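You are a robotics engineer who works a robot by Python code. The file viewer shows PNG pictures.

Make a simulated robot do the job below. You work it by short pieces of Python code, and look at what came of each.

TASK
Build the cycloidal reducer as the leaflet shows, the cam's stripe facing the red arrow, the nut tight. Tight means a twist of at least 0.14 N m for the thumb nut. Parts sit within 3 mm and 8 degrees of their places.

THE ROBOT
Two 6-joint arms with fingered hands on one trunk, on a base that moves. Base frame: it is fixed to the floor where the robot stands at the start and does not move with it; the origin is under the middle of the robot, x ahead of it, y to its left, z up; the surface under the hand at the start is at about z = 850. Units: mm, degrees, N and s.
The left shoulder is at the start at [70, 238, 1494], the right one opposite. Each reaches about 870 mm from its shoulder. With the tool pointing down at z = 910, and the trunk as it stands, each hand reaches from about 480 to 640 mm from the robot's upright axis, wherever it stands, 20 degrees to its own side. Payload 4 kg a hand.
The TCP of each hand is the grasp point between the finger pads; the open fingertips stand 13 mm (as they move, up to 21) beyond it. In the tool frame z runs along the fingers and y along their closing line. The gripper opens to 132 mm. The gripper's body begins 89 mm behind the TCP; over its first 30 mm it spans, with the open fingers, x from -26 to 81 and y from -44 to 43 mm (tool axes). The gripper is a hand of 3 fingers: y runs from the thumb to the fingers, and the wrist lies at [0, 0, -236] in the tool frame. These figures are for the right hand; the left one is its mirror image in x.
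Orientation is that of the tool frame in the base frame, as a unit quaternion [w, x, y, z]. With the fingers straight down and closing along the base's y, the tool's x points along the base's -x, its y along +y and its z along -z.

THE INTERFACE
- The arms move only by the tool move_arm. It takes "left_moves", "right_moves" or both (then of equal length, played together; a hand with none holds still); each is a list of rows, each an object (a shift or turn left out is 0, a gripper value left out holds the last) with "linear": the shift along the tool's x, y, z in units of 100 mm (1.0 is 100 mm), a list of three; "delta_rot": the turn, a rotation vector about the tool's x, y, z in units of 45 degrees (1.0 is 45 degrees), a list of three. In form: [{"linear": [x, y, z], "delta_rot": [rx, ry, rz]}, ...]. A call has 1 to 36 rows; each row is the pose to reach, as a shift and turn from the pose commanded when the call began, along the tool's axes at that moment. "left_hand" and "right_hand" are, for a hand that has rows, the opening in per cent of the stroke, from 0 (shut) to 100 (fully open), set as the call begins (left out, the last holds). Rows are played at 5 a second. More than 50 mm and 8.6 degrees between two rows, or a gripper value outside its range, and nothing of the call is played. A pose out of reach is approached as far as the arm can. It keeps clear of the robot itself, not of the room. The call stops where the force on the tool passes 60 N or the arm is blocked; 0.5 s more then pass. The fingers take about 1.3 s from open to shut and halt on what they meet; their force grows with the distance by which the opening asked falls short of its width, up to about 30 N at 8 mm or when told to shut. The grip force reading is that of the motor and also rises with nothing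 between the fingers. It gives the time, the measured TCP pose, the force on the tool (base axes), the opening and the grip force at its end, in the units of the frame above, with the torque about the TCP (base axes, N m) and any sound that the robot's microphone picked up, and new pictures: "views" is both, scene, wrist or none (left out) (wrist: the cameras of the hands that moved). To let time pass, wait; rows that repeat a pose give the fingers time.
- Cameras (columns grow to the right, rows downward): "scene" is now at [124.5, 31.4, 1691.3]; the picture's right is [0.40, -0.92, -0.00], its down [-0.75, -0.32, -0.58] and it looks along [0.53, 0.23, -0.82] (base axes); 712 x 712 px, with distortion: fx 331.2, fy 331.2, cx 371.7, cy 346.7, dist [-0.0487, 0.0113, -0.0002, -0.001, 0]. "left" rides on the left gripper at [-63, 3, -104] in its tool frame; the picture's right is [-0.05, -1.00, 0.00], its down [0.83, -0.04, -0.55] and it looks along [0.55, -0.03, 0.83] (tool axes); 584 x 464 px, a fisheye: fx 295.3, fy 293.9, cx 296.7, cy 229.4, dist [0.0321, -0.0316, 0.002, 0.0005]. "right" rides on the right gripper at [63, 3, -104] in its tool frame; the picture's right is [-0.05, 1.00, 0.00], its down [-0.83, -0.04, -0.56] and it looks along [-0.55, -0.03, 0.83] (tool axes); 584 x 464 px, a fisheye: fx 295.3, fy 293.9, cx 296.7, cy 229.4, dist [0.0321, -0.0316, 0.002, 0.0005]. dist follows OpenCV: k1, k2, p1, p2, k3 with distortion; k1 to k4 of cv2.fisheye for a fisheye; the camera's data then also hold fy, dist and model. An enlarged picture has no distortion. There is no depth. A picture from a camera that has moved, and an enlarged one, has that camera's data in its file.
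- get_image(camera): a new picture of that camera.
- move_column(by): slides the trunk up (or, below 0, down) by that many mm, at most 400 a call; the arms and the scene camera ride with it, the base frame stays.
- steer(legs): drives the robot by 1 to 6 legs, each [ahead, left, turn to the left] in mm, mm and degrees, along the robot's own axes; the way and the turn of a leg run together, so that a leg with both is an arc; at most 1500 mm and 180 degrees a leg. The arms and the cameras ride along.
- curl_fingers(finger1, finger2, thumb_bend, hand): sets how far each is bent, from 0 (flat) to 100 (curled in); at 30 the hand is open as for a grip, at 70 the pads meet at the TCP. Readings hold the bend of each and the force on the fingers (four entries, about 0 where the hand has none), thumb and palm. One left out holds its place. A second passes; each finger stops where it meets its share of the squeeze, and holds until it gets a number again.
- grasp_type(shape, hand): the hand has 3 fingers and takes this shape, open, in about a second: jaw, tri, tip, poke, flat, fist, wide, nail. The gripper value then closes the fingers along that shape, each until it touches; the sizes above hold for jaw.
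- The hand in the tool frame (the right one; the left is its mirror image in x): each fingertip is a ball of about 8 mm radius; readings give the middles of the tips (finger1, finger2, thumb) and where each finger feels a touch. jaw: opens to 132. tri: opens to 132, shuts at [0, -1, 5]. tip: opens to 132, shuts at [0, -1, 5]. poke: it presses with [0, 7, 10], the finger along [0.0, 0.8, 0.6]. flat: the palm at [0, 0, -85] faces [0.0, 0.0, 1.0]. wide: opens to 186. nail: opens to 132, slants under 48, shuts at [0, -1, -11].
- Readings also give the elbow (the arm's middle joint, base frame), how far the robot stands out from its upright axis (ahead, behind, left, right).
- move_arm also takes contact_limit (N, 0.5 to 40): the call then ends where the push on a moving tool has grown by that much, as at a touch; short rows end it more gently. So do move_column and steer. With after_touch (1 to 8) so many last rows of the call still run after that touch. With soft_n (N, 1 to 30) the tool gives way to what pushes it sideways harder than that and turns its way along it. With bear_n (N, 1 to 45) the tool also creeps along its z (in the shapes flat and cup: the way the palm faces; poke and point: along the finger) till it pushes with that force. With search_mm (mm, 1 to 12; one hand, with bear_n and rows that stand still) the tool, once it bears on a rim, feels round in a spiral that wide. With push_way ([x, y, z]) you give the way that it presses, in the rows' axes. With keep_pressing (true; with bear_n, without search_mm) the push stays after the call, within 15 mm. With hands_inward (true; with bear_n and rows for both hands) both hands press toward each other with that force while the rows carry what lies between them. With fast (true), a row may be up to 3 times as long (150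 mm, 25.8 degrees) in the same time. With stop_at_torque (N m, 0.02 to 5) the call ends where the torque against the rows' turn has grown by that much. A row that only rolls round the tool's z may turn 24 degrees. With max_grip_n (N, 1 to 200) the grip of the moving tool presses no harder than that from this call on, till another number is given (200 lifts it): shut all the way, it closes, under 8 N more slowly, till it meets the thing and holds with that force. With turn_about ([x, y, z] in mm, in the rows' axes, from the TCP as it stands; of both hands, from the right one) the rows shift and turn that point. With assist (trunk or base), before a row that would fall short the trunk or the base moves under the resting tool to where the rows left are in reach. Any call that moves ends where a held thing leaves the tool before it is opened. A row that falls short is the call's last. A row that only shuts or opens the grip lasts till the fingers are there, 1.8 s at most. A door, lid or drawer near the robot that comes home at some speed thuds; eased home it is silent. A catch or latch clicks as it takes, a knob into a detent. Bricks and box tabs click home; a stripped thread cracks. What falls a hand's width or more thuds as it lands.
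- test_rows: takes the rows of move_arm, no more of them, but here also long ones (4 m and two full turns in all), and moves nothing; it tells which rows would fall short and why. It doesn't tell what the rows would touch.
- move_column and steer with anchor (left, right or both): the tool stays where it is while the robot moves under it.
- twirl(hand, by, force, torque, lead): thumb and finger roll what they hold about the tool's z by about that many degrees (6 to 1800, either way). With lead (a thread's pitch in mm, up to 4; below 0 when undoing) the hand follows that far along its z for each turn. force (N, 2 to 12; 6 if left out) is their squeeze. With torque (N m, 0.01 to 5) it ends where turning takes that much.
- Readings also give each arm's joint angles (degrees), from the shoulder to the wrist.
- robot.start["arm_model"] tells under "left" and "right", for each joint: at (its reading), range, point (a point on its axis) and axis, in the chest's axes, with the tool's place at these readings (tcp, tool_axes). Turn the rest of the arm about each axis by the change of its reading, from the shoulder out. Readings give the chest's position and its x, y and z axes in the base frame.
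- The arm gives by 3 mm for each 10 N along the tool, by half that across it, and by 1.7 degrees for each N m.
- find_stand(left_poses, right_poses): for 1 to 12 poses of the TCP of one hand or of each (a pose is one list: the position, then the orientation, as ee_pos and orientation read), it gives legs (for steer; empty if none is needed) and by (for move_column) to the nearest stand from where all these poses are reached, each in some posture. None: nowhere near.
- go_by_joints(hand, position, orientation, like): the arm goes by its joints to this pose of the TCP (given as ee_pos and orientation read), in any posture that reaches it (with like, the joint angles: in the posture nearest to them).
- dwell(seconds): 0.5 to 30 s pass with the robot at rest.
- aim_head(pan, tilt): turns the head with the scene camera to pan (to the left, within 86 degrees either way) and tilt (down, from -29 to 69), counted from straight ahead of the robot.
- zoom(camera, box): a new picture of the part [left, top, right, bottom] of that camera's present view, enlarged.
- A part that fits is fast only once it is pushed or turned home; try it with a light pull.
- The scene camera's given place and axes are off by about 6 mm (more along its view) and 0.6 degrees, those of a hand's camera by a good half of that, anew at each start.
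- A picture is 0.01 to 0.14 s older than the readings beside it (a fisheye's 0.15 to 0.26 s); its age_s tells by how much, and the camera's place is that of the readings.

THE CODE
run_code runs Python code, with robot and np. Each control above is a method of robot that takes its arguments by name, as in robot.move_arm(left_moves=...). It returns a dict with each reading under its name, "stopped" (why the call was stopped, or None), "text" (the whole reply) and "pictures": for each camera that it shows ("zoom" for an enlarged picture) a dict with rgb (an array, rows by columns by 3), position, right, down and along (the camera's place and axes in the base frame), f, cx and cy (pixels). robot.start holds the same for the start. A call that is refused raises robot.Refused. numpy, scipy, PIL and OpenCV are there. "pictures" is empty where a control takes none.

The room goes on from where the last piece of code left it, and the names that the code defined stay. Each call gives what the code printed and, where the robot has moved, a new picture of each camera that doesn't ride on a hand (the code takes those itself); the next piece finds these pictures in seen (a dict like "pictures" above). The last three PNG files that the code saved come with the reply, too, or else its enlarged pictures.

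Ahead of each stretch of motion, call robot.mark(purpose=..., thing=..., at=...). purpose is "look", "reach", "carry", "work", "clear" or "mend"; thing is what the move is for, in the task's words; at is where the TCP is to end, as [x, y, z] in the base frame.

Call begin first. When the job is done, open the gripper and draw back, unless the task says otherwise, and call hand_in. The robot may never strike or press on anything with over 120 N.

Request:
begin()

```text
The code runs in /workdir/runs/start0.
time_s: 0.0
left_ee_pos: [493.0, 377.9, 1083.8]
left_orientation: [-0.001, 0.0, 1.0, 0.0]
left_force: [-0.1, -1.0, 0.5]
left_wrist_torque: [0.05, -0.01, -0.02]
left_finger_gap: 131.8
left_gripper_force: 0.0
left_shape: jaw
left_bend: [30.0, 30.0, 30.0]
left_finger forces: [0.0, 0.1, 0.0, 0.0, 0.0, 0.0]
left_fingertips: [[-12.5, 74.3, 4.9], [12.4, 74.0, 5.2], [-0.4, -74.8, 4.2]]
left_joint angles: [17.8, 25.5, 0.0, 94.8, 26.3, -112.1, 92.2]
left_elbow: [187.1, 375.8, 1229.9]
right_ee_pos: [592.5, -188.6, 1137.1]
right_orientation: [0.0, -0.001, 1.0, 0.001]
right_force: [-0.3, -0.5, -0.5]
right_wrist_torque: [-0.03, 0.05, 0.02]
right_finger_gap: 131.9
right_gripper_force: 0.0
right_shape: jaw
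right_bend: [30.0, 30.0, 30.0]
right_finger forces: [0.1, 0.0, 0.0, 0.0, 0.0, 0.0]
right_fingertips: [[11.8, 74.2, 5.1], [-12.2, 74.5, 5.3], [-0.3, -74.9, 4.1]]
right_joint angles: [38.5, -6.8, 0.0, 77.1, -5.9, -115.5, -88.3]
right_elbow: [292.0, -201.8, 1264.0]
trunk travel left (down, up): [-940.0, 0.0]
robot x, y, heading: [0.6, 0.4, -0.1]
stands out: [632.0, 235.0, 461.0, 298.0]
chest position: [3.8, 1.1, 1493.8]
chest axes: [[1.0, 0.0, -0.0029], [0.0, 1.0, -0.0007], [0.0029, 0.0007, 1.0]]
head pan, tilt: [23.4, 54.5]
at 0 s; pictures: scene
```

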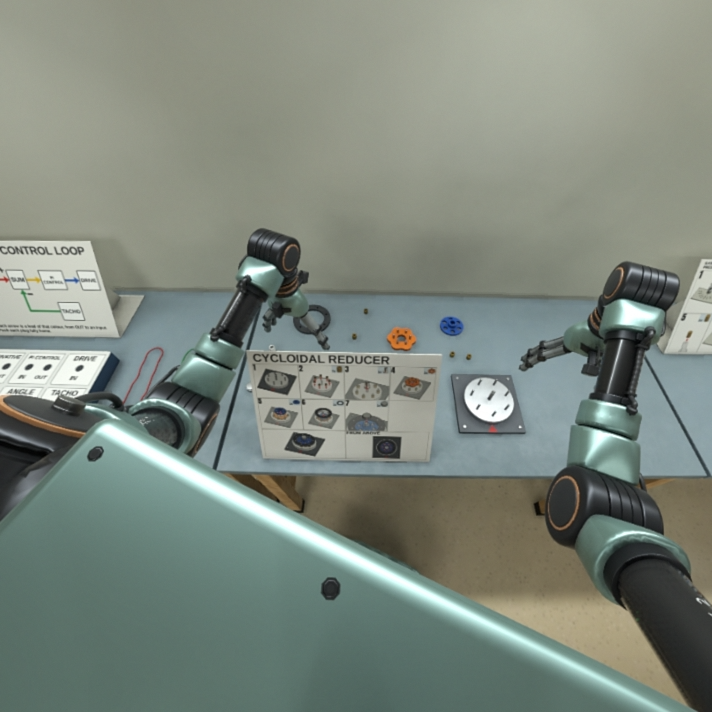

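```python
from PIL import Image
import cv2
def sv(p,name):
    Image.fromarray(p['rgb']).save(name)
r=robot.zoom(camera='scene',box=[240,345,450,470]); sv(r['pictures']['zoom'],'z1.png'); print({k:v for k,v in r['pictures']['zoom'].items() if k!='rgb'}, r['pictures']['zoom']['rgb'].shape)
r=robot.zoom(camera='scene',box=[280,270,540,450]); sv(r['pictures']['zoom'],'z2.png')
print(robot.start.keys())
print(robot.start['arm_model'])
print({k:v for k,v in robot.start['pictures']['scene'].items() if k!='rgb'})
```

```text
{'position': array([ 124.5,   31.4, 1691.3]), 'right': array([ 3.978e-01, -9.175e-01, -5.000e-04]), 'down': array([-0.749 , -0.3245, -0.5777]), 'along': array([ 0.5298,  0.2302, -0.8163]), 'f': 1110.0, 'cx': 446.7, 'cy': 149.3, 'age_s': 0.113} (712, 712, 3)
dict_keys(['stopped', 'text', 'time_s', 'left_ee_pos', 'left_orientation', 'left_force', 'left_wrist_torque', 'left_finger_gap', 'left_gripper_force', 'left_shape', 'left_bend', 'left_finger forces', 'left_fingertips', 'left_joint angles', 'left_elbow', 'right_ee_pos', 'right_orientation', 'right_force', 'right_wrist_torque', 'right_finger_gap', 'right_gripper_force', 'right_shape', 'right_bend', 'right_finger forces', 'right_fingertips', 'right_joint angles', 'right_elbow', 'trunk travel left (down, up)', 'robot x, y, heading', 'stands out', 'chest position', 'chest axes', 'head pan, tilt', 'pictures', 'arm_model'])
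{'left': {'at': [17.83, 25.52, 0.0, 94.82, 26.29, -112.06, 92.23], 'range': [[-66.0, 170.0], [-23.0, 147.0], [0.0, 0.0], [2.0, 144.0], [-164.0, 164.0], [-115.0, 115.0], [-172.0, 172.0]], 'point': [[65.7, 166.8, 0.8], [65.7, 236.6, 0.8], [92.5, 278.1, -81.7], [183.5, 374.9, -265.0], [287.5, 384.1, -251.4], [485.8, 376.3, -169.9], [486.0, 376.3, -224.9]], 'axis': [[0.0, -1.0, -0.0007], [0.9511, -0.0002, 0.3089], [0.0, 0.0, 0.0], [0.1331, -0.9021, -0.4105], [-0.9243, 0.0365, -0.3799], [-0.0391, -0.9992, -0.0009], [-0.0047, -0.0007, 1.0]], 'slides': [False, False, False, False, False, False, False], 'tcp': [486.9, 376.4, -406.3], 'tool_axes': [[-1.0, 0.0001, -0.0047], [0.0001, 1.0, 0.0007], [0.0047, 0.0007, -1.0]]}, 'right': {'at': [38.5, -6.76, 0.0, 77.13, -5.87, -115.53, -88.34], 'range': [[-66.0, 170.0], [-23.0, 147.0], [0.0, 0.0], [2.0, 144.0], [-164.0, 164.0], [-115.0, 115.0], [-172.0, 172.0]], 'point': [[65.7, -168.9, 0.5], [65.7, -238.7, 0.5], [125.4, -227.4, -74.1], [287.9, -200.9, -229.3], [391.6, -194.8, -212.1], [584.5, -189.3, -118.4], [584.9, -189.2, -173.4]], 'axis': [[0.0, -1.0, -0.0007], [-0.7808, 0.0004, -0.6248], [0.0, 0.0, 0.0], [0.0735, -0.993, -0.0926], [0.8994, 0.0259, 0.4364], [0.029, -0.9996, -0.0005], [0.006, 0.0006, -1.0]], 'slides': [False, False, False, False, False, False, False], 'tcp': [586.0, -189.1, -354.8], 'tool_axes': [[-1.0, 0.0, -0.006], [0.0, 1.0, 0.0006], [0.006, 0.0006, -1.0]]}}
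{'position': array([ 124.5,   31.4, 1691.3]), 'right': array([ 3.978e-01, -9.175e-01, -5.000e-04]), 'down': array([-0.749 , -0.3245, -0.5777]), 'along': array([ 0.5298,  0.2302, -0.8163]), 'f': 331.2, 'cx': 371.7, 'cy': 346.7, 'fy': 331.2, 'dist': array([-0.0487,  0.0113, -0.0002, -0.001 ,  0.    ]), 'model': 'radial', 'age_s': 0.113}
at 0 s; pictures: z1.png, z2.png
```

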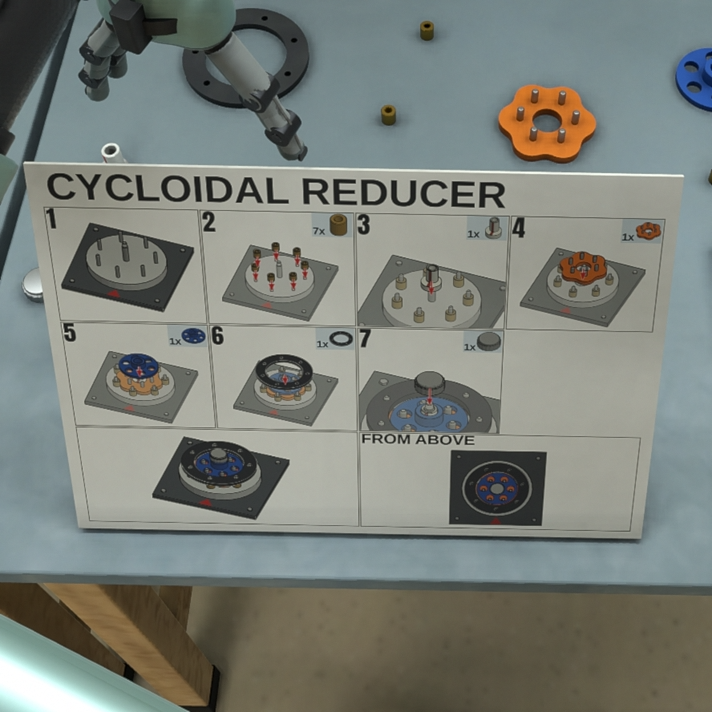

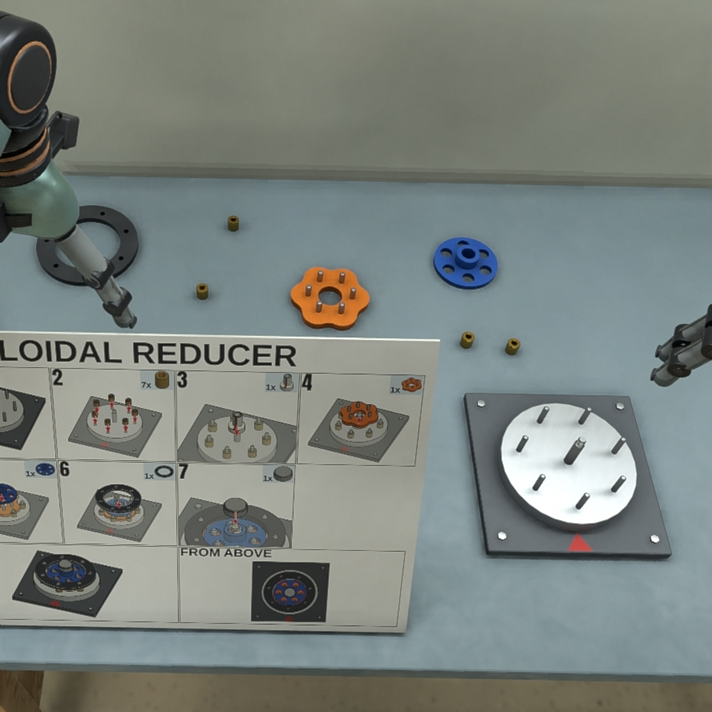

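```python
for i,b in enumerate([[250,360,350,432],[340,360,440,432],[270,415,420,468]]):
    r=robot.zoom(camera='scene',box=b); sv(r['pictures']['zoom'],f'z{i}.png')
```

```text
at 0 s; pictures: z0.png, z1.png, z2.png
```

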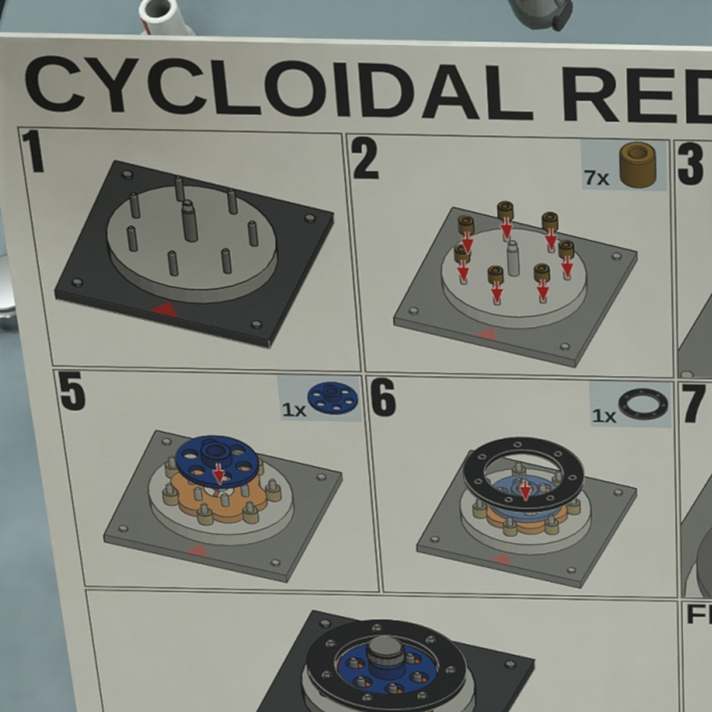

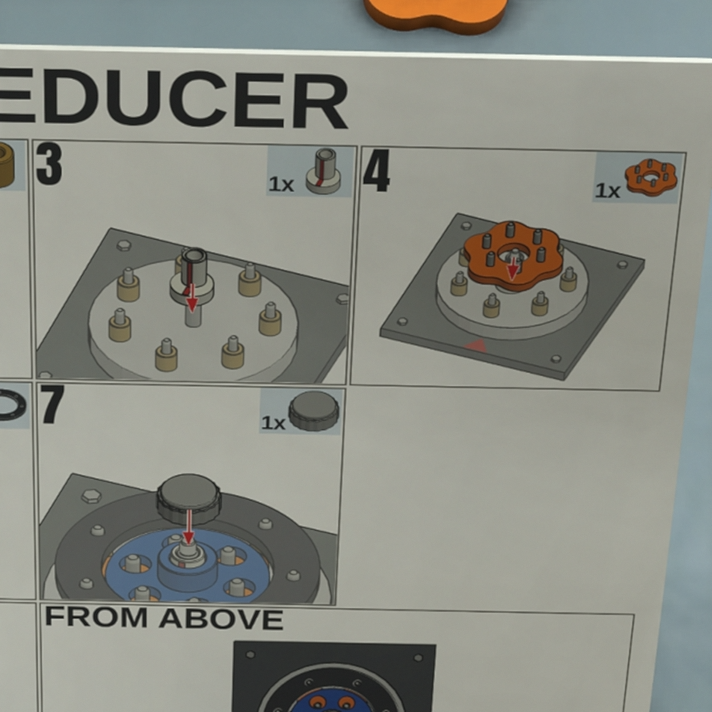

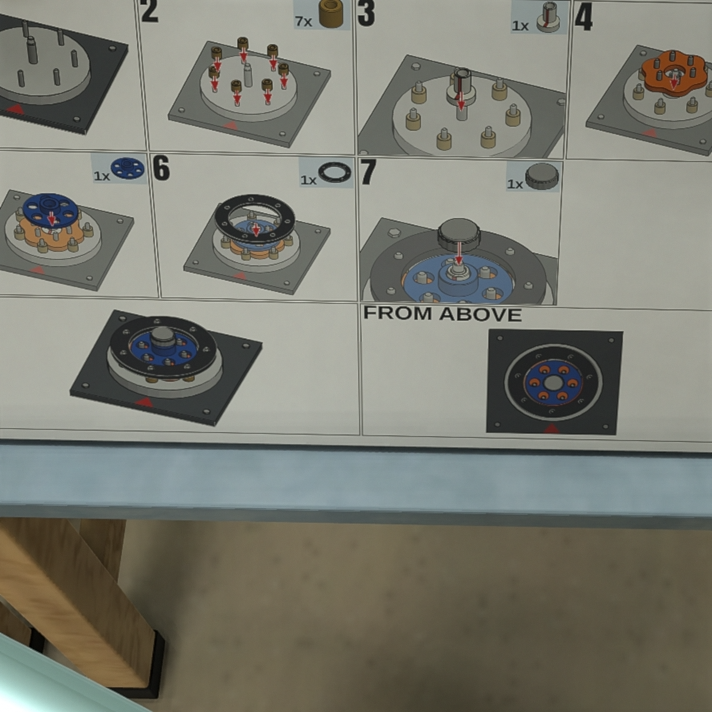

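```python
for c in ['left','right']:
    r=robot.get_image(camera=c); p=r['pictures'][c]; sv(p,f'{c}.png'); print({k:v for k,v in p.items() if k!='rgb'})
```

```text
{'position': array([ 556.1,  381.8, 1186.8]), 'right': array([ 5.130e-02, -9.987e-01,  8.000e-04]), 'down': array([-0.8301, -0.0423,  0.5559]), 'along': array([-0.5553, -0.0292, -0.8312]), 'f': 295.3, 'cx': 296.7, 'cy': 229.4, 'fy': 293.9, 'dist': array([ 0.0321, -0.0316,  0.002 ,  0.0005]), 'model': 'fisheye', 'age_s': 0.191}
{'position': array([ 528.6, -182.4, 1239.5]), 'right': array([ 5.120e-02,  9.986e-01, -4.000e-04]), 'down': array([ 0.8306, -0.0423,  0.5553]), 'along': array([ 0.5546, -0.0287, -0.8316]), 'f': 295.3, 'cx': 296.7, 'cy': 229.4, 'fy': 293.9, 'dist': array([ 0.0321, -0.0316,  0.002 ,  0.0005]), 'model': 'fisheye', 'age_s': 0.183}
at 0 s; pictures: left.png, right.png
```

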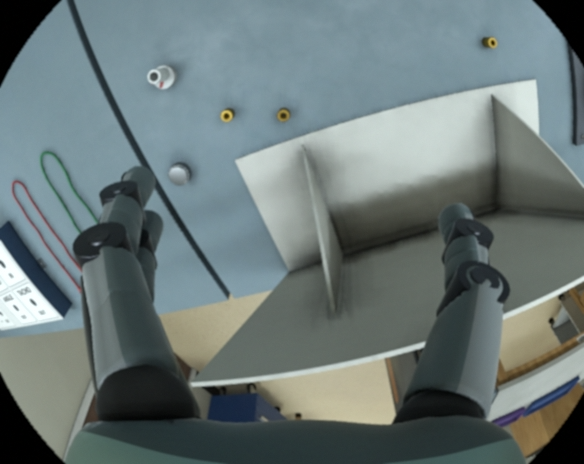

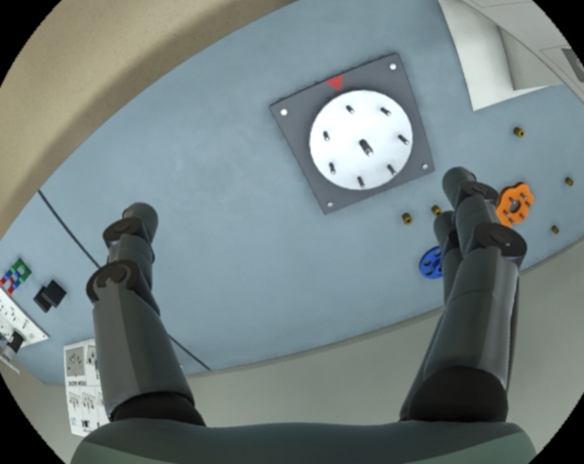

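```python
from scipy.spatial.transform import Rotation as Rot
np.set_printoptions(precision=2,suppress=True,linewidth=160)
def ray(p,u,v):
    f=p['f']; fy=p.get('fy',f)
    if p.get('model')=='fisheye':
        K=np.array([[f,0,p['cx']],[0,fy,p['cy']],[0,0,1.]])
        x,y=(u-p['cx'])/f,(v-p['cy'])/fy
        td=np.hypot(x,y); k=p['dist']; t=td
        for _ in range(20):
            g=t*(1+k[0]*t**2+k[1]*t**4+k[2]*t**6+k[3]*t**8)-td
            dg=1+3*k[0]*t**2+5*k[1]*t**4+7*k[2]*t**6+9*k[3]*t**8
            t-=g/dg
        d=np.array([np.sin(t)*x/max(td,1e-9),np.sin(t)*y/max(td,1e-9),np.cos(t)])
    elif p.get('model')=='radial':
        K=np.array([[f,0,p['cx']],[0,fy,p['cy']],[0,0,1.]])
        xy=cv2.undistortPoints(np.array([[[u,v]]],float),K,np.array(p['dist'],float))[0,0]
        d=np.array([xy[0],xy[1],1])
    else:
        d=np.array([(u-p['cx'])/f,(v-p['cy'])/fy,1])
    w=d[0]*np.array(p['right'])+d[1]*np.array(p['down'])+d[2]*np.array(p['along'])
    return np.array(p['position'],float),w/np.linalg.norm(w)
def onz(p,u,v,z):
    o,d=ray(p,u,v); return o+d*(z-o[2])/d[2]
def proj(p,X):
    X=np.atleast_2d(np.array(X,float))-np.array(p['position'])
    c=np.stack([X@np.array(p['right']),X@np.array(p['down']),X@np.array(p['along'])],1)
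    f=p['f']; fy=p.get('fy',f)
    if p.get('model')=='fisheye':
        r=np.hypot(c[:,0],c[:,1]); t=np.arctan2(r,c[:,2]); k=p['dist']
        td=t*(1+k[0]*t**2+k[1]*t**4+k[2]*t**6+k[3]*t**8)
        x=c[:,0]/np.maximum(r,1e-9)*td; y=c[:,1]/np.maximum(r,1e-9)*td
    else:
        x=c[:,0]/c[:,2]; y=c[:,1]/c[:,2]
        if p.get('model')=='radial':
            k1,k2,p1,p2,k3=p['dist']; r2=x*x+y*y; s=1+k1*r2+k2*r2**2+k3*r2**3
            x,y=x*s+2*p1*x*y+p2*(r2+2*x*x), y*s+p1*(r2+2*y*y)+2*p2*x*y
    return np.stack([x*f+p['cx'],y*fy+p['cy']],1).squeeze()
def tri(rays):
    A=np.zeros((3,3));b=np.zeros(3)
    for o,d in rays:
        M=np.eye(3)-np.outer(d,d); A+=M; b+=M@o
    X=np.linalg.solve(A,b)
    return X,[np.linalg.norm((np.eye(3)-np.outer(d,d))@(X-o)) for o,d in rays]
def zm(cam,box,name=None):
    p=robot.zoom(camera=cam,box=[int(round(b)) for b in box])['pictures']['zoom']
    if name: sv(p,name)
    return p
def zat(cam,P,X,half,name=None):
    u,v=proj(P,X); return zm(cam,[u-half,v-half,u+half,v+half],name)
S0=robot.get_image(camera='scene')['pictures']['scene']
L0=robot.get_image(camera='left')['pictures']['left']
R0=robot.get_image(camera='right')['pictures']['right']
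zb=zm('scene',[440,355,540,455],'z0.png')
zr=zm('right',[260,40,450,230],'z1.png')
zl=zm('left',[130,40,310,220],'z2.png')
print(zb['f'],zr['f'],zl['f'], zr['rgb'].shape)
```

```text
2287.9 696.8 708.5 (584, 584, 3)
at 0 s; pictures: z0.png, z1.png, z2.png
```

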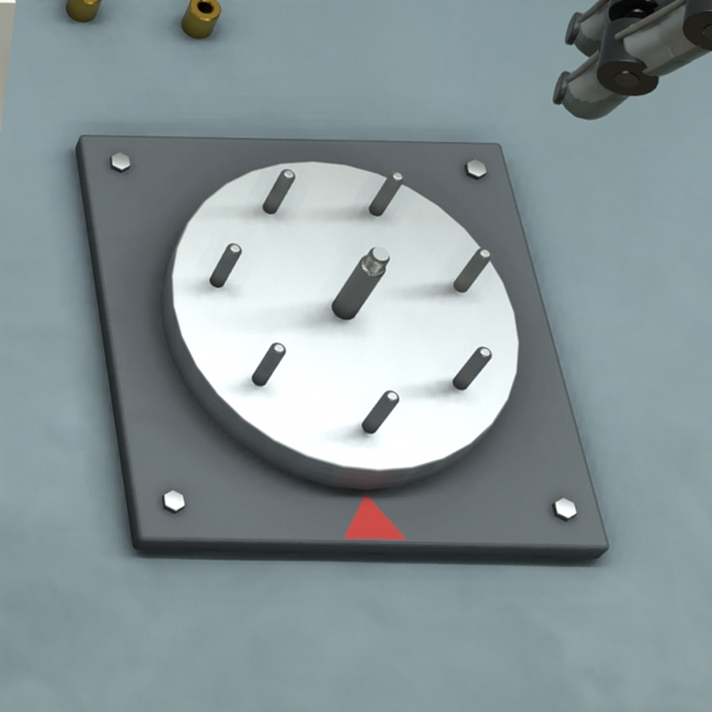

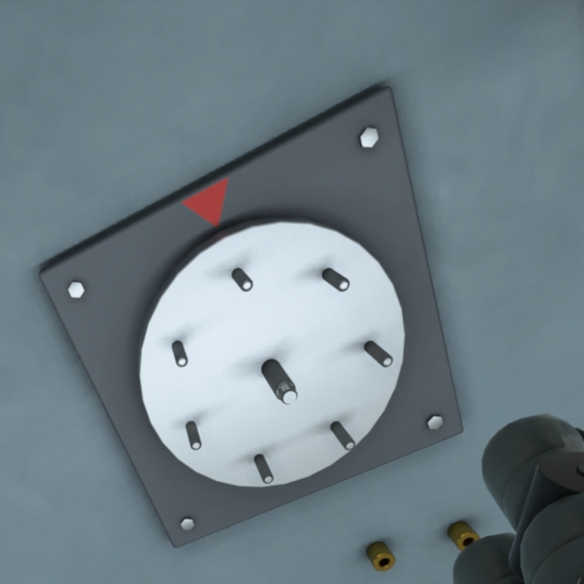

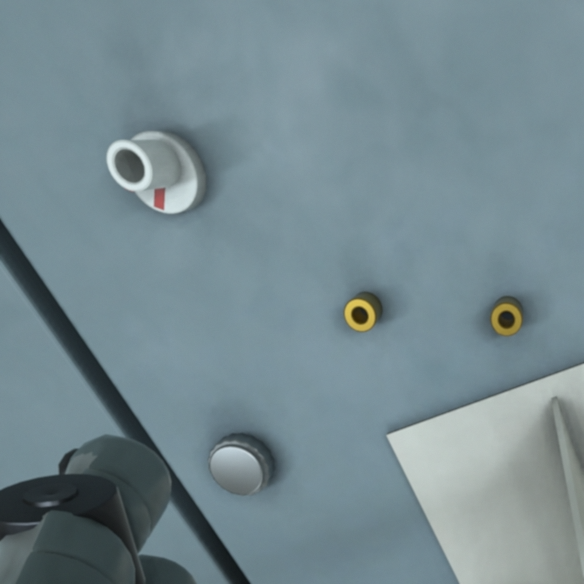

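```python
pairs={'bolt_nl':((174,500),(369,137)),'bolt_nr':((565,508),(76,290)),'bolt_fr':((477,168),(187,524)),'bolt_fl':((120,160),(435,422)),
'p0':((393,396),(246,286)),'p1':((279,347),(343,286)),'p2':((235,248),(387,361)),'p3':((289,174),(349,444)),'p4':((398,177),(267,478)),'p5':((485,254),(197,444)),'p6':((486,352),(182,361)),'c':((379,255),(290,397)),
'arrow_tip':((366,495),(217,227)),'c_nl':((135,542),(391,88)),'c_nr':((607,545),(40,273)),'c_fr':((499,144),(175,548)),'c_fl':((80,137),(464,431))}
T={}
for k,(a,b) in pairs.items():
    X,e=tri([ray(zb,*a),ray(zr,*b)]); T[k]=X; print(k,X,np.round(e,1))
P=np.array([T[f'p{i}'] for i in range(7)]); c=P.mean(0); print(c,np.linalg.norm(P-c,axis=1), np.degrees(np.arctan2(P[:,1]-c[1],P[:,0]-c[0])))
for n,uv in dict(r1=(360,315),r2=(506,319),cam=(170,172),nut=(238,466)).items(): print(n,onz(zl,*uv,860))
print('r3',onz(L0,492,43,862), onz(R0,520,132,862))
for n,uv in dict(a=(366,311),b=(355,336),c=(452,354),d=(469,356),disc=(401,338),blue=(452,325),ring=(312,320)).items(): print(n,onz(S0,*uv,858))
```

```text
bolt_nl [539.36 -60.96 839.72] [5.6 5.6]
bolt_nr [ 607.6  -208.1   815.74] [4.1 4.1]
bolt_fr [ 746.14 -145.22  833.77] [8.9 8.9]
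bolt_fl [679.51  -2.72 846.62] [8. 8.]
p0 [ 595.97 -123.11  877.42] [6.1 6.1]
p1 [596.44 -77.95 883.38] [6.5 6.5]
p2 [630.92 -52.44 887.34] [7.2 7.2]
p3 [673.16 -65.07 887.9 ] [7.7 7.7]
p4 [ 692.52 -106.25  883.64] [8. 8.]
p5 [ 674.43 -145.21  876.86] [7.5 7.5]
p6 [ 631.56 -153.49  873.19] [6.3 6.3]
c [ 641.99 -102.55  900.63] [7.5 7.5]
arrow_tip [ 576.52 -131.23  828.22] [5.3 5.3]
c_nl [520.15 -51.74 832.69] [5.9 5.9]
c_nr [ 598.71 -227.06  813.86] [2.9 2.9]
c_fr [ 764.44 -152.66  831.8 ] [9.5 9.5]
c_fl [685.74  15.93 845.07] [8.7 8.7]
[ 642.14 -103.36  881.39] [50.38 52.33 52.48 49.71 50.51 53.05 51.89] [-156.84  150.93  102.42   50.99   -3.28  -52.35 -101.92]
r1 [486.24 456.07 860.  ]
r2 [487.84 392.59 860.  ]
cam [535.8  525.97 860.  ]
nut [413.01 521.94 860.  ]
r3 [613.03 156.48 862.  ] [616.11 158.91 862.  ]
a [791.73 341.94 858.  ]
b [682.33 331.19 858.  ]
c [737.54  31.16 858.  ]
d [751.03 -18.52 858.  ]
disc [732.66 195.22 858.  ]
blue [847.97  61.63 858.  ]
ring [685.9  488.33 858.  ]
at 0 s; pictures: none, as the robot has not moved
```

```python
def big(p,name,s=2):
    im=Image.fromarray(p['rgb']); im=im.resize((im.width*s,im.height*s),Image.LANCZOS); im.save(name)
big(L0,'z0.png'); big(R0,'z1.png'); big(S0,'z2.png')
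```

```text
at 0 s; pictures: z0.png, z1.png, z2.png
```

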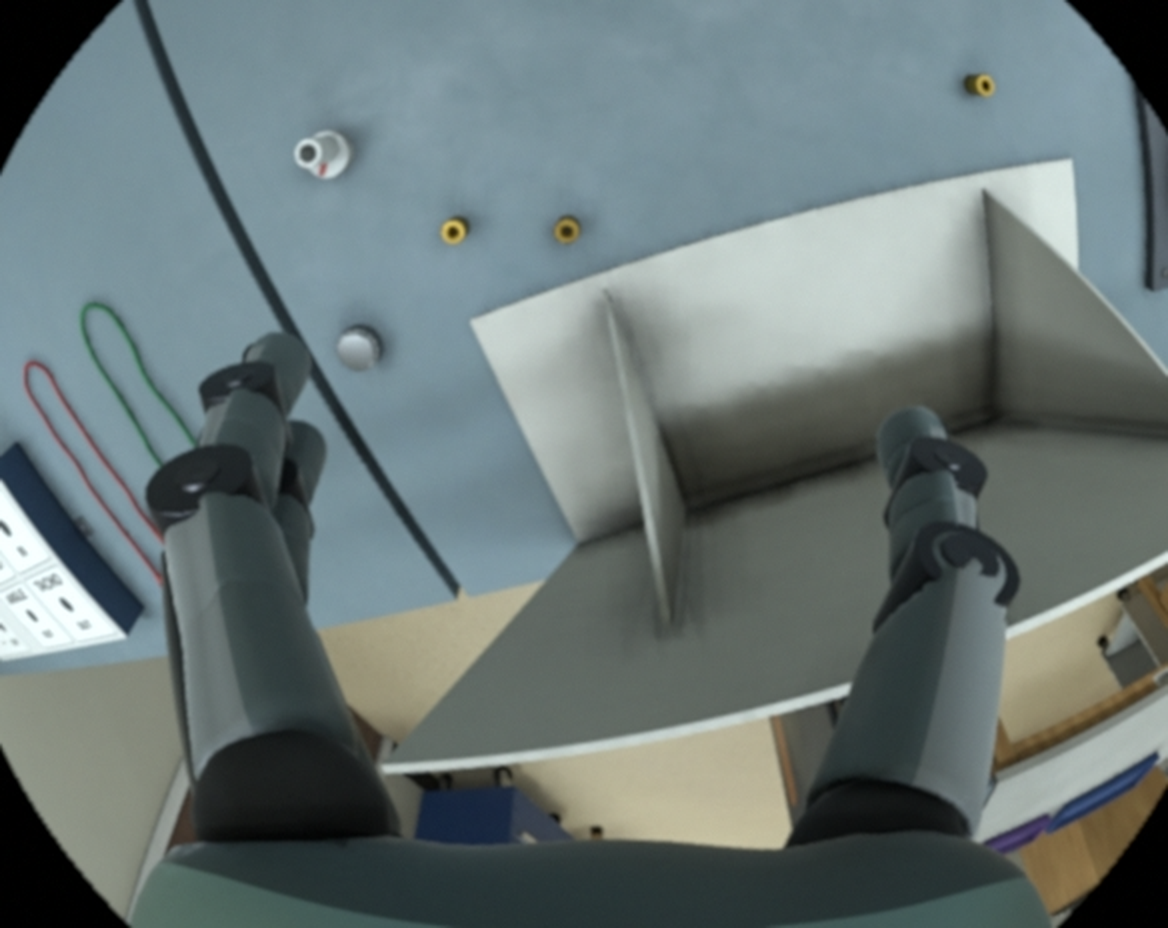

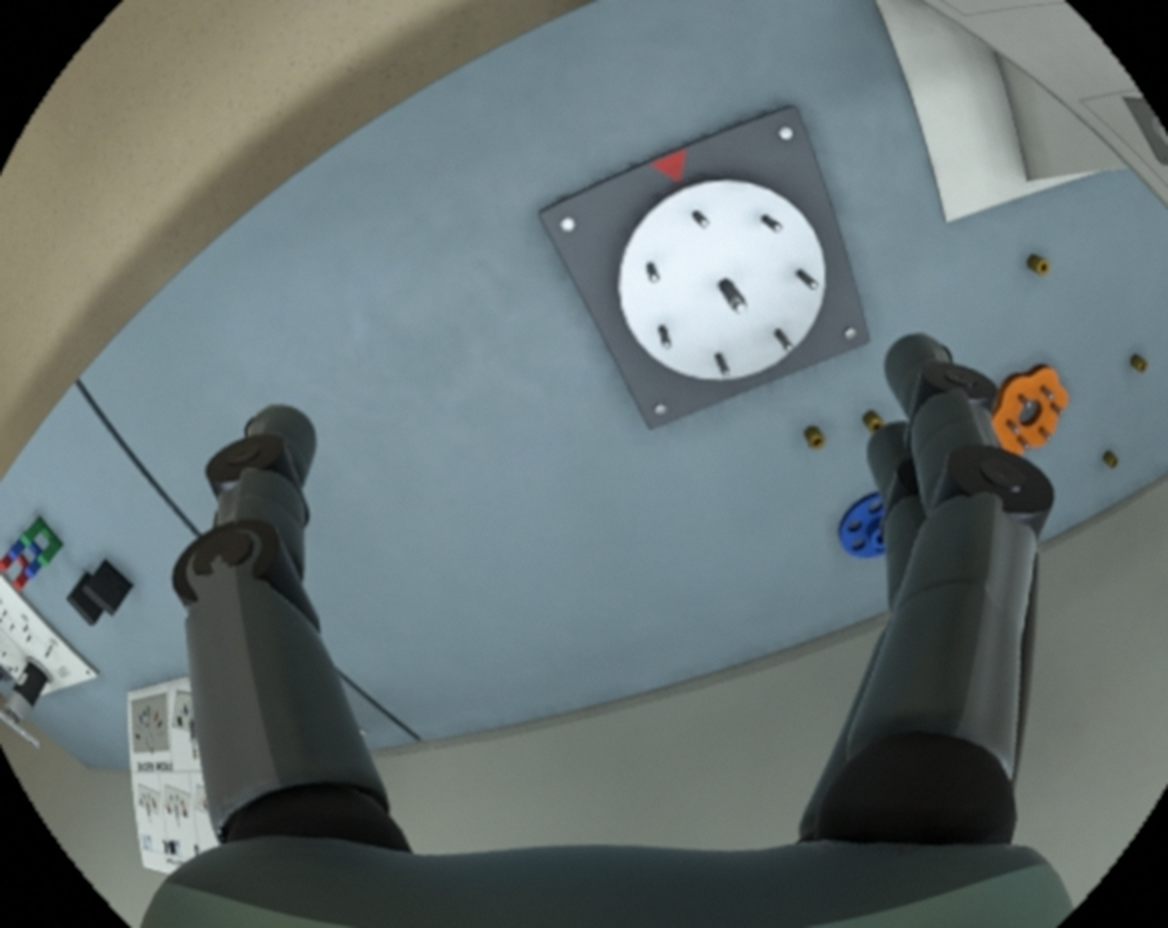

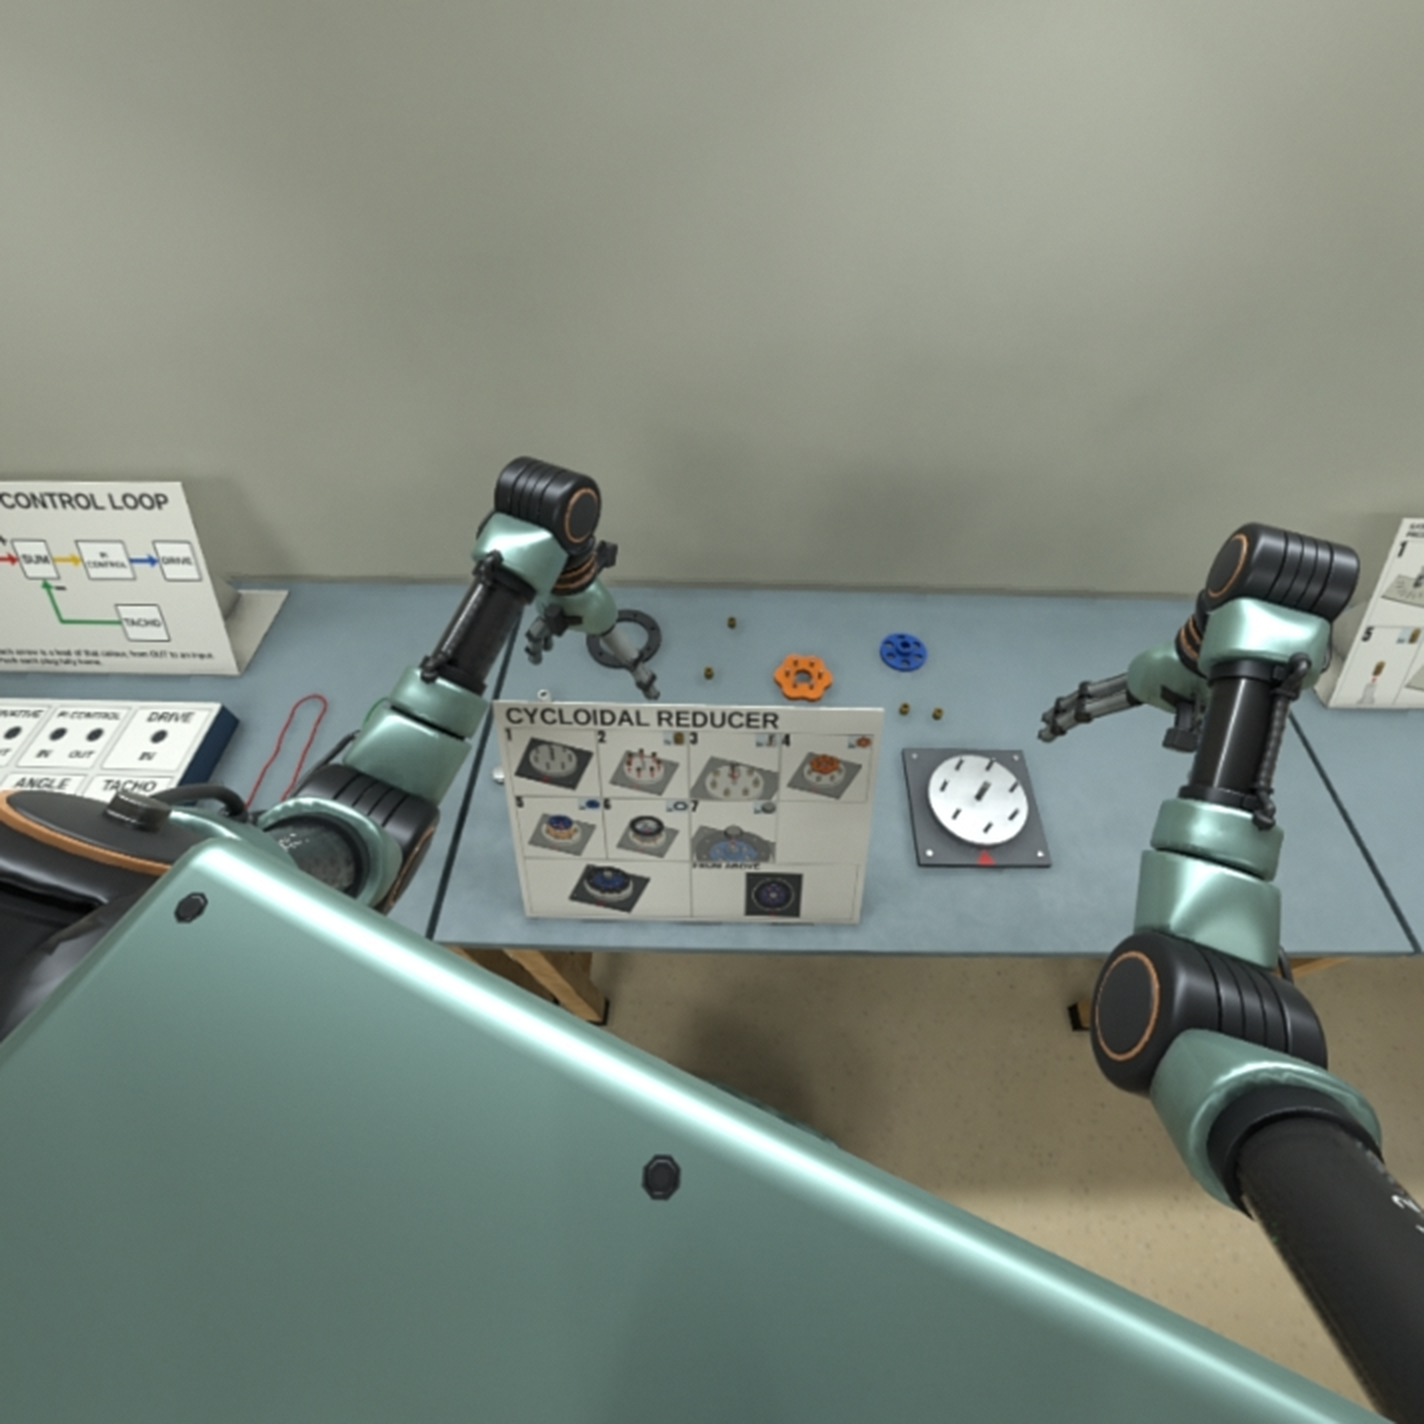

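```python
e1=onz(S0,430/2,942/2,850); e2=onz(S0,1415/2,953/2,850); t=(e1-e2)[:2]; t/=np.linalg.norm(t); n=np.array([t[1],-t[0]])
print(e1,e2,'n',n,np.degrees(np.arctan2(n[1],n[0])))
def ds(X): X=np.array(X,float); return np.array([X[:2]@n,X[:2]@t]+list(X[2:]))
print('edge',ds(e1),ds(e2), 'left cam edge',ds(onz(L0,460/2,597/2,850)),'right cam edge',ds(onz(R0,78/2,381/2,850)),ds(onz(R0,590/2,1/2,850)))
print('back',ds(onz(S0,700/2,590/2,850)))
TL,e=tri([ray(S0,493/2,701/2),ray(L0,384/2,768/2)]); print('top-left',TL,ds(TL),e)
TR=onz(S0,884/2,708/2,TL[2]); print('top-right',TR,ds(TR))
for nm,uv in dict(bl=(526,915),br=(860,923)).items(): X=onz(S0,uv[0]/2,uv[1]/2,850); print(nm,X,ds(X))
for nm,uv in dict(fl=(471,321),fr=(1072,159),bl=(578,543),g1=(606,291),g2=(985,190)).items(): X=onz(L0,uv[0]/2,uv[1]/2,852); print(nm,X,ds(X))
X=onz(R0,947/2,220/2,852); print('fr R',X,ds(X))
for nm,uv in dict(legL=(595,1020),legR=(1078,1028)).items(): X=onz(S0,uv[0]/2,uv[1]/2,0); print(nm,X,ds(X))
print('base',onz(zr,290,397,905),onz(zr,272,354,868))
```

```text
[167.52 475.57 850.  ] [ 639.34 -670.87  850.  ] n [0.92 0.38] 22.37007203273279
edge [335.91 376.03 850.  ] [ 335.91 -863.71  850.  ] left cam edge [351.23 369.63 850.  ] right cam edge [ 360.44 -891.47  850.  ] [ 353.06 -340.92  850.  ]
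back [942.75  73.37 850.  ]
top-left [ 386.14  437.79 1108.94] [ 523.7   257.89 1108.94] [np.float64(0.6246536705213199), np.float64(0.6246536705214155)]
top-right [ 544.44   50.87 1108.94] [ 522.83 -160.17 1108.94]
bl [245.08 384.49 850.  ] [372.97 262.28 850.  ]
br [404.41  -6.66 850.  ] [ 371.45 -160.07  850.  ]
fl [429.33 449.19 852.  ] [567.98 251.99 852.  ]
fr [590.41  63.19 852.  ] [ 570.03 -166.27  852.  ]
bl [254.62 377.75 852.  ] [379.23 252.41 852.  ]
g1 [451.3  368.78 852.  ] [557.69 169.26 852.  ]
g2 [548.06 135.61 852.  ] [558.43 -83.18 852.  ]
fr R [593.4   67.89 852.  ] [ 574.58 -163.06  852.  ]
legL [224.35 453.98   0.  ] [380.25 334.43   0.  ]
legR [ 652.29 -595.03    0.  ] [ 376.74 -798.51    0.  ]
base [647.21 -98.98 905.  ] [ 636.61 -101.38  868.  ]
at 0 s; pictures: none, as the robot has not moved
```

```python
from scipy.optimize import least_squares
AM=robot.start['arm_model']
def rotm(a,deg): return Rot.from_rotvec(np.array(a)/np.linalg.norm(a)*np.radians(deg)).as_matrix()
def fk(side,q):
    m=AM[side]; R=np.eye(3); t_=np.zeros(3); pts=[]; axs=[]
    for i in range(7):
        p=np.array(m['point'][i]); a=np.array(m['axis'][i])
        pts.append(R@p+t_); axs.append(R@a)
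        if np.linalg.norm(a)<.5: continue
        Ri=rotm(a,q[i]-m['at'][i]); t_=t_+R@(p-Ri@p); R=R@Ri
    return R@np.array(m['tcp'])+t_, R@np.array(m['tool_axes']).T, np.array(pts), np.array(axs)
for s in ['left','right']:
    X,Rr,pts,axs=fk(s,[0]*7); print(s,X); print(Rr); print(pts); print(axs)
```

```text
left [  68.11  237.26 -871.65]
[[-0.  1.  0.]
 [ 1.  0.  0.]
 [ 0.  0. -1.]]
[[  65.7   166.8     0.8 ]
 [  65.69  236.6     0.8 ]
 [  65.96  236.68  -95.36]
 [  96.5   236.83 -319.67]
 [  66.91  236.96 -420.72]
 [  67.52  237.16 -635.25]
 [  67.62  237.17 -690.25]]
[[ 0. -1. -0.]
 [ 1.  0.  0.]
 [ 0.  0.  0.]
 [-0. -1. -0.]
 [-0. -0.  1.]
 [-0. -1. -0.]
 [-0. -0.  1.]]
right [  68.32 -238.18 -871.86]
[[-0.  1.  0.]
 [ 1.  0.  0.]
 [ 0.  0. -1.]]
[[  65.7  -168.9     0.5 ]
 [  65.73 -238.7     0.49]
 [  66.01 -238.71  -95.72]
 [  96.56 -238.56 -319.92]
 [  66.86 -238.47 -420.93]
 [  67.57 -238.37 -635.45]
 [  67.81 -238.28 -690.45]]
[[ 0. -1. -0.]
 [-1. -0. -0.]
 [ 0.  0.  0.]
 [-0. -1. -0.]
 [ 0.  0. -1.]
 [ 0. -1. -0.]
 [ 0.  0. -1.]]
at 0 s; pictures: none, as the robot has not moved
```

```python
import math
def Rx(a): c,s=math.cos(a),math.sin(a); return np.array([[1,0,0],[0,c,-s],[0,s,c]])
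def Ry(a): c,s=math.cos(a),math.sin(a); return np.array([[c,0,s],[0,1,0],[-s,0,c]])
def Rz(a): c,s=math.cos(a),math.sin(a); return np.array([[c,-s,0],[s,c,0],[0,0,1]])
rad=math.radians; deg=math.degrees
E0=np.array([30.8,0,-320.5]); F0=np.array([-29,0,-315.6]); LE=np.linalg.norm(E0); LF=np.linalg.norm(F0)
e_off=math.atan2(30.8,320.5)+math.atan2(29,315.6)
T0=np.array([[0,1,0],[1,0,0],[0,0,-1.]])
def ik(side,X,Rt):
    """X,Rt in chest axes. returns list of (q, elbow, wrist, wristaxis)"""
    sg=1 if side=='left' else -1
    S=np.array([65.7,237.6*sg,0.6]); W=X-236.4*Rt[:,2]; w=W-S; D=np.linalg.norm(w)
    c=(D*D-LE*LE-LF*LF)/(2*LE*LF)
    if c>1 or c<-1: return []
    e=math.acos(c)+e_off
    v=E0+Ry(-e)@F0
    s2=w[1]*sg/(-v[2])
    if abs(s2)>1: return []
    out=[]
    for q2 in (math.asin(s2),math.pi-math.asin(s2)):
        v2=Rx(sg*q2)@v
        q1=math.atan2(w[2],w[0])-math.atan2(v2[2],v2[0]); q1=(q1+rad(128))%(2*math.pi)-rad(128)
        R2=Ry(-q1)@Rx(sg*q2); R4=R2@Ry(-e)
        M=R4.T@Rt@T0.T   # = Rz(sg q5) Ry(-q6) Rz(sg q7)
        b=math.acos(max(-1,min(1,M[2,2])))
        for bb in (b,-b):
            s_=math.sin(bb) or 1e-9
            a=math.atan2(M[1,2]/s_,M[0,2]/s_); g=math.atan2(M[2,1]/s_,-M[2,0]/s_)
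            q=np.degrees([q1,q2,0,e,sg*a,-bb,sg*g])
            out.append((q,S+R2@E0,W,R4@Rz(a)@np.array([0,1.,0])))
    return out
RNG=np.array(AM['left']['range'])
def margin(q): 
    m=np.minimum(q-RNG[:,0],RNG[:,1]-q); m[2]=999; return m
def Rq(q): return Rot.from_quat([q[1],q[2],q[3],q[0]]).as_matrix()
def qR(R): x=Rot.from_matrix(R).as_quat(); return [float(x[3]),float(x[0]),float(x[1]),float(x[2])]
st=robot.start
C=np.array(st['chest axes']).T; cp=np.array(st['chest position'])
for s in ['left','right']:
    for sol in ik(s,C.T@(np.array(st[s+'_ee_pos'])-cp),C.T@Rq(st[s+'_orientation'])): print(s,sol[0],C@sol[1]+cp)
```

```text
left [  18.54   25.02    0.     93.64   25.55 -111.77   91.64] [ 190.27  374.06 1228.03]
left [  18.54   25.02    0.     93.64 -154.45  111.77  -88.36] [ 190.27  374.06 1228.03]
left [-62.77 154.98   0.    93.64 151.46 -23.93  93.88] [ 342.15  374.32 1598.64]
left [-62.77 154.98   0.    93.64 -28.54  23.93 -86.12] [ 342.15  374.32 1598.64]
right [  39.29   -6.4     0.     75.73   -5.3  -114.92  -88.31] [ 294.36 -200.95 1266.68]
right [ 39.29  -6.4    0.    75.73 174.7  114.92  91.69] [ 294.36 -200.95 1266.68]
right [ -64.97  186.4     0.     75.73 -175.49  -39.06  -87.81] [ 371.44 -200.71 1600.3 ]
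right [-64.97 186.4    0.    75.73   4.51  39.06  92.19] [ 371.44 -200.71 1600.3 ]
at 0 s; pictures: none, as the robot has not moved
```

```python
TA=math.atan2(n[1],n[0])
def fromds(d,s): return d*n+s*t
parts=dict(base=(640,-101,880),r1=(486,456,860),r2=(488,393,860),r3=(614,157,860),a=(795,337,860),b=(686,326,860),c=(742,24,860),d=(756,-26,860),cam=(536,526,872),nut=(413,522,858),disc=(737,188,858),blue=(852,54,865),ring=(690,483,858))
for k,v in parts.items(): print(k,ds(v))
Lo=np.array([375,-165,850.]); Lu=np.array([524-375,0,259.]); Llen=np.linalg.norm(Lu); Lu/=Llen
def leafd(P):
    P=np.atleast_2d(P); Q=np.stack([P[:,:2]@n,P[:,:2]@t,P[:,2]],1)-Lo
    a=np.clip(Q@Lu,0,Llen); b=np.clip(Q[:,1],0,425)
    return np.linalg.norm(Q-a[:,None]*Lu-b[:,None]*np.array([0,1,0]),axis=1)
def Rdown(yaw):  # yaw: base-frame heading of the tool's -x ; yaw=0 is the start orientation
    return Rz(rad(yaw))@np.diag([-1.,1,-1])
lin=np.linspace(0,1,12)[:,None]
def armclear(Sw,Ew,Ww,ax,Xw,Rt):
    c1=(leafd(Sw+(Ew-Sw)*lin)-55).min(); c2=(leafd(Ew+(Ww-Ew)*lin)-np.linspace(52,40,12)).min()
    c3=leafd(Ew)[0]-72; c4=(leafd(Ww+ax*np.linspace(-30,30,3)[:,None])-36).min()
    c5=(leafd(Ww+(Xw-Ww)*lin)-np.linspace(42,28,12)).min()
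    return min(c1,c2,c3,c4,c5)
def evalpose(side,stand,zc,X,Rt,allsol=False):
    x,y,h=stand; C=Rz(rad(h)); cp=np.array([x,y,zc])+C@np.array([3.2,0.7,0]); X=np.array(X,float)
    res=[]
    for q,E,W,ax in ik(side,C.T@(X-cp),C.T@Rt):
        m=margin(q); m[6]=999
        if q[5]>0 and not allsol: continue
        if m.min()<0: continue
        sg=1 if side=='left' else -1
        res.append((m.min(),armclear(C@np.array([65.7,237.6*sg,0.6])+cp,C@E+cp,C@W+cp,C@ax,X,Rt),q,C@E+cp))
    return res
import time
t0=time.time(); out=[]
for d0 in [60,100,140]:
  for s0 in range(-450,-50,40):
    for h in range(-70,15,10):
        xy=fromds(d0,s0); stand=(xy[0],xy[1],h+deg(TA)); sc={}
        for k,v in parts.items():
            best=-999
            for zc in [1494,1440,1390,1340,1290,1240]:
                for m,cl,q,E in evalpose('left',stand,zc,v,Rdown(0)):
                    if q[1]>90: continue
                    best=max(best,min(cl,m*5,(q[3]-20)*3))
            sc[k]=round(best)
        out.append((sum(v>0 for v in sc.values()),sum(max(-100,min(v,30)) for v in sc.values()),d0,s0,h,sc))
print(time.time()-t0)
for d0 in [60,100,140]:
    o=[x for x in out if x[2]==d0 and x[5]['base']>10]; o.sort(key=lambda x:(-x[1]))
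    for x in o[:6]: print(x)
```

```text
base [ 553.4  -336.98  880.  ]
r1 [622.97 236.72 860.  ]
r2 [600.85 177.7  860.  ]
r3 [627.55 -88.5  860.  ]
a [863.43   9.07 860.  ]
b [758.45  40.38 860.  ]
c [ 695.29 -260.2   860.  ]
d [ 689.21 -311.77  860.  ]
cam [695.85 282.42 872.  ]
nut [580.59 325.53 858.  ]
disc [ 753.09 -106.64  858.  ]
blue [ 808.43 -274.32  865.  ]
ring [821.9  184.05 858.  ]
11.447978019714355
(13, 361, 60, -90, -60, {'base': 37, 'r1': 37, 'r2': 24, 'r3': 39, 'a': 25, 'b': 116, 'c': 30, 'd': 44, 'cam': 31, 'nut': 23, 'disc': 63, 'blue': 19, 'ring': 67})
(13, 342, 60, -130, -60, {'base': 36, 'r1': 35, 'r2': 23, 'r3': 39, 'a': 40, 'b': 96, 'c': 28, 'd': 32, 'cam': 43, 'nut': 13, 'disc': 74, 'blue': 8, 'ring': 30})
(13, 333, 60, -170, -60, {'base': 36, 'r1': 31, 'r2': 21, 'r3': 41, 'a': 54, 'b': 100, 'c': 29, 'd': 28, 'cam': 13, 'nut': 10, 'disc': 82, 'blue': 22, 'ring': 30})
(13, 303, 60, -170, -50, {'base': 53, 'r1': 27, 'r2': 15, 'r3': 13, 'a': 15, 'b': 107, 'c': 22, 'd': 38, 'cam': 37, 'nut': 18, 'disc': 56, 'blue': 22, 'ring': 21})
(11, 251, 60, -130, -50, {'base': 53, 'r1': 29, 'r2': 15, 'r3': 0, 'a': 7, 'b': 68, 'c': 29, 'd': 21, 'cam': 70, 'nut': 20, 'disc': 56, 'blue': -20, 'ring': 35})
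(12, 247, 60, -210, -50, {'base': 54, 'r1': 32, 'r2': 14, 'r3': 36, 'a': -4, 'b': 72, 'c': 19, 'd': 30, 'cam': 19, 'nut': 4, 'disc': 58, 'blue': 2, 'ring': 13})
(13, 337, 100, -170, -50, {'base': 49, 'r1': 35, 'r2': 21, 'r3': 27, 'a': 37, 'b': 106, 'c': 13, 'd': 19, 'cam': 74, 'nut': 17, 'disc': 51, 'blue': 38, 'ring': 79})
(12, 323, 100, -90, -50, {'base': 46, 'r1': 37, 'r2': 19, 'r3': -7, 'a': 23, 'b': 94, 'c': 25, 'd': 37, 'cam': 82, 'nut': 34, 'disc': 45, 'blue': 23, 'ring': 93})
(13, 317, 100, -90, -60, {'base': 30, 'r1': 12, 'r2': 5, 'r3': 39, 'a': 75, 'b': 120, 'c': 25, 'd': 28, 'cam': 74, 'nut': 7, 'disc': 65, 'blue': 39, 'ring': 86})
(13, 316, 100, -210, -50, {'base': 50, 'r1': 33, 'r2': 20, 'r3': 40, 'a': 46, 'b': 93, 'c': 13, 'd': 15, 'cam': 20, 'nut': 14, 'disc': 58, 'blue': 24, 'ring': 41})
(12, 313, 100, -130, -50, {'base': 48, 'r1': 36, 'r2': 21, 'r3': 19, 'a': 29, 'b': 85, 'c': 17, 'd': 28, 'cam': 59, 'nut': 26, 'disc': 47, 'blue': -7, 'ring': 94})
(12, 290, 100, -170, -40, {'base': 66, 'r1': 35, 'r2': 22, 'r3': -15, 'a': 24, 'b': 57, 'c': 17, 'd': 39, 'cam': 65, 'nut': 20, 'disc': 40, 'blue': 15, 'ring': 27})
(13, 328, 140, -170, -40, {'base': 44, 'r1': 32, 'r2': 15, 'r3': 22, 'a': 50, 'b': 57, 'c': 6, 'd': 19, 'cam': 81, 'nut': 26, 'disc': 30, 'blue': 33, 'ring': 53})
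(13, 326, 140, -170, -50, {'base': 48, 'r1': 30, 'r2': 15, 'r3': 37, 'a': 70, 'b': 109, 'c': 9, 'd': 9, 'cam': 61, 'nut': 23, 'disc': 54, 'blue': 42, 'ring': 94})
(13, 321, 140, -130, -50, {'base': 46, 'r1': 28, 'r2': 22, 'r3': 33, 'a': 61, 'b': 113, 'c': 10, 'd': 16, 'cam': 93, 'nut': 15, 'disc': 49, 'blue': 20, 'ring': 116})
(13, 313, 140, -210, -50, {'base': 49, 'r1': 39, 'r2': 11, 'r3': 39, 'a': 85, 'b': 119, 'c': 12, 'd': 7, 'cam': 40, 'nut': 13, 'disc': 127, 'blue': 60, 'ring': 62})
(12, 300, 140, -90, -50, {'base': 43, 'r1': 35, 'r2': 19, 'r3': -6, 'a': 53, 'b': 91, 'c': 16, 'd': 27, 'cam': 82, 'nut': 4, 'disc': 33, 'blue': 43, 'ring': 121})
(12, 299, 140, -290, -40, {'base': 72, 'r1': 31, 'r2': 16, 'r3': 41, 'a': 34, 'b': 93, 'c': 2, 'd': 11, 'cam': 44, 'nut': 0, 'disc': 48, 'blue': 58, 'ring': 45})
at 0 s; pictures: none, as the robot has not moved
```

```python
def mosaic(ps,name,cols=2):
    ims=[p['rgb'] for p in ps]; h=max(i.shape[0] for i in ims); w=max(i.shape[1] for i in ims)
    rows=(len(ims)+cols-1)//cols; M=np.zeros((rows*h,cols*w,3),np.uint8)
    for k,i in enumerate(ims): M[(k//cols)*h:(k//cols)*h+i.shape[0],(k%cols)*w:(k%cols)*w+i.shape[1]]=i
    Image.fromarray(M).save(name)
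A1=zat('left',L0,(486,456,860),25); A2=zat('left',L0,(536,526,868),25); A3=zat('left',L0,(413,522,856),25); A4=zat('left',L0,(613,156.5,858),25)
mosaic([A1,A2,A3,A4],'z0.png')
B1=zm('scene',[372,308,432,368]); B2=zm('scene',[425,305,485,365]); B3=zm('scene',[283,290,343,350]); B4=zm('scene',[460,370,520,430])
mosaic([B1,B2,B3,B4],'z1.png')
C1=zm('right',[305,85,415,195]); C2=zm('right',[335,115,395,175]); C3=zm('right',[490,175,545,230]);C4=zm('right',[385,190,435,240])
mosaic([C1,C2,C3,C4],'z2.png')
print([p['f'] for p in (A1,A2,A3,A4,B1,B2,B3,B4,C1,C2,C3,C4)])
```

```text
[2178.6, 2023.4, 2178.6, 1233.2, 3915.4, 3881.0, 3909.6, 3819.7, 1308.5, 2178.6, 1609.8, 2178.6]
at 0 s; pictures: z0.png, z1.png, z2.png
```

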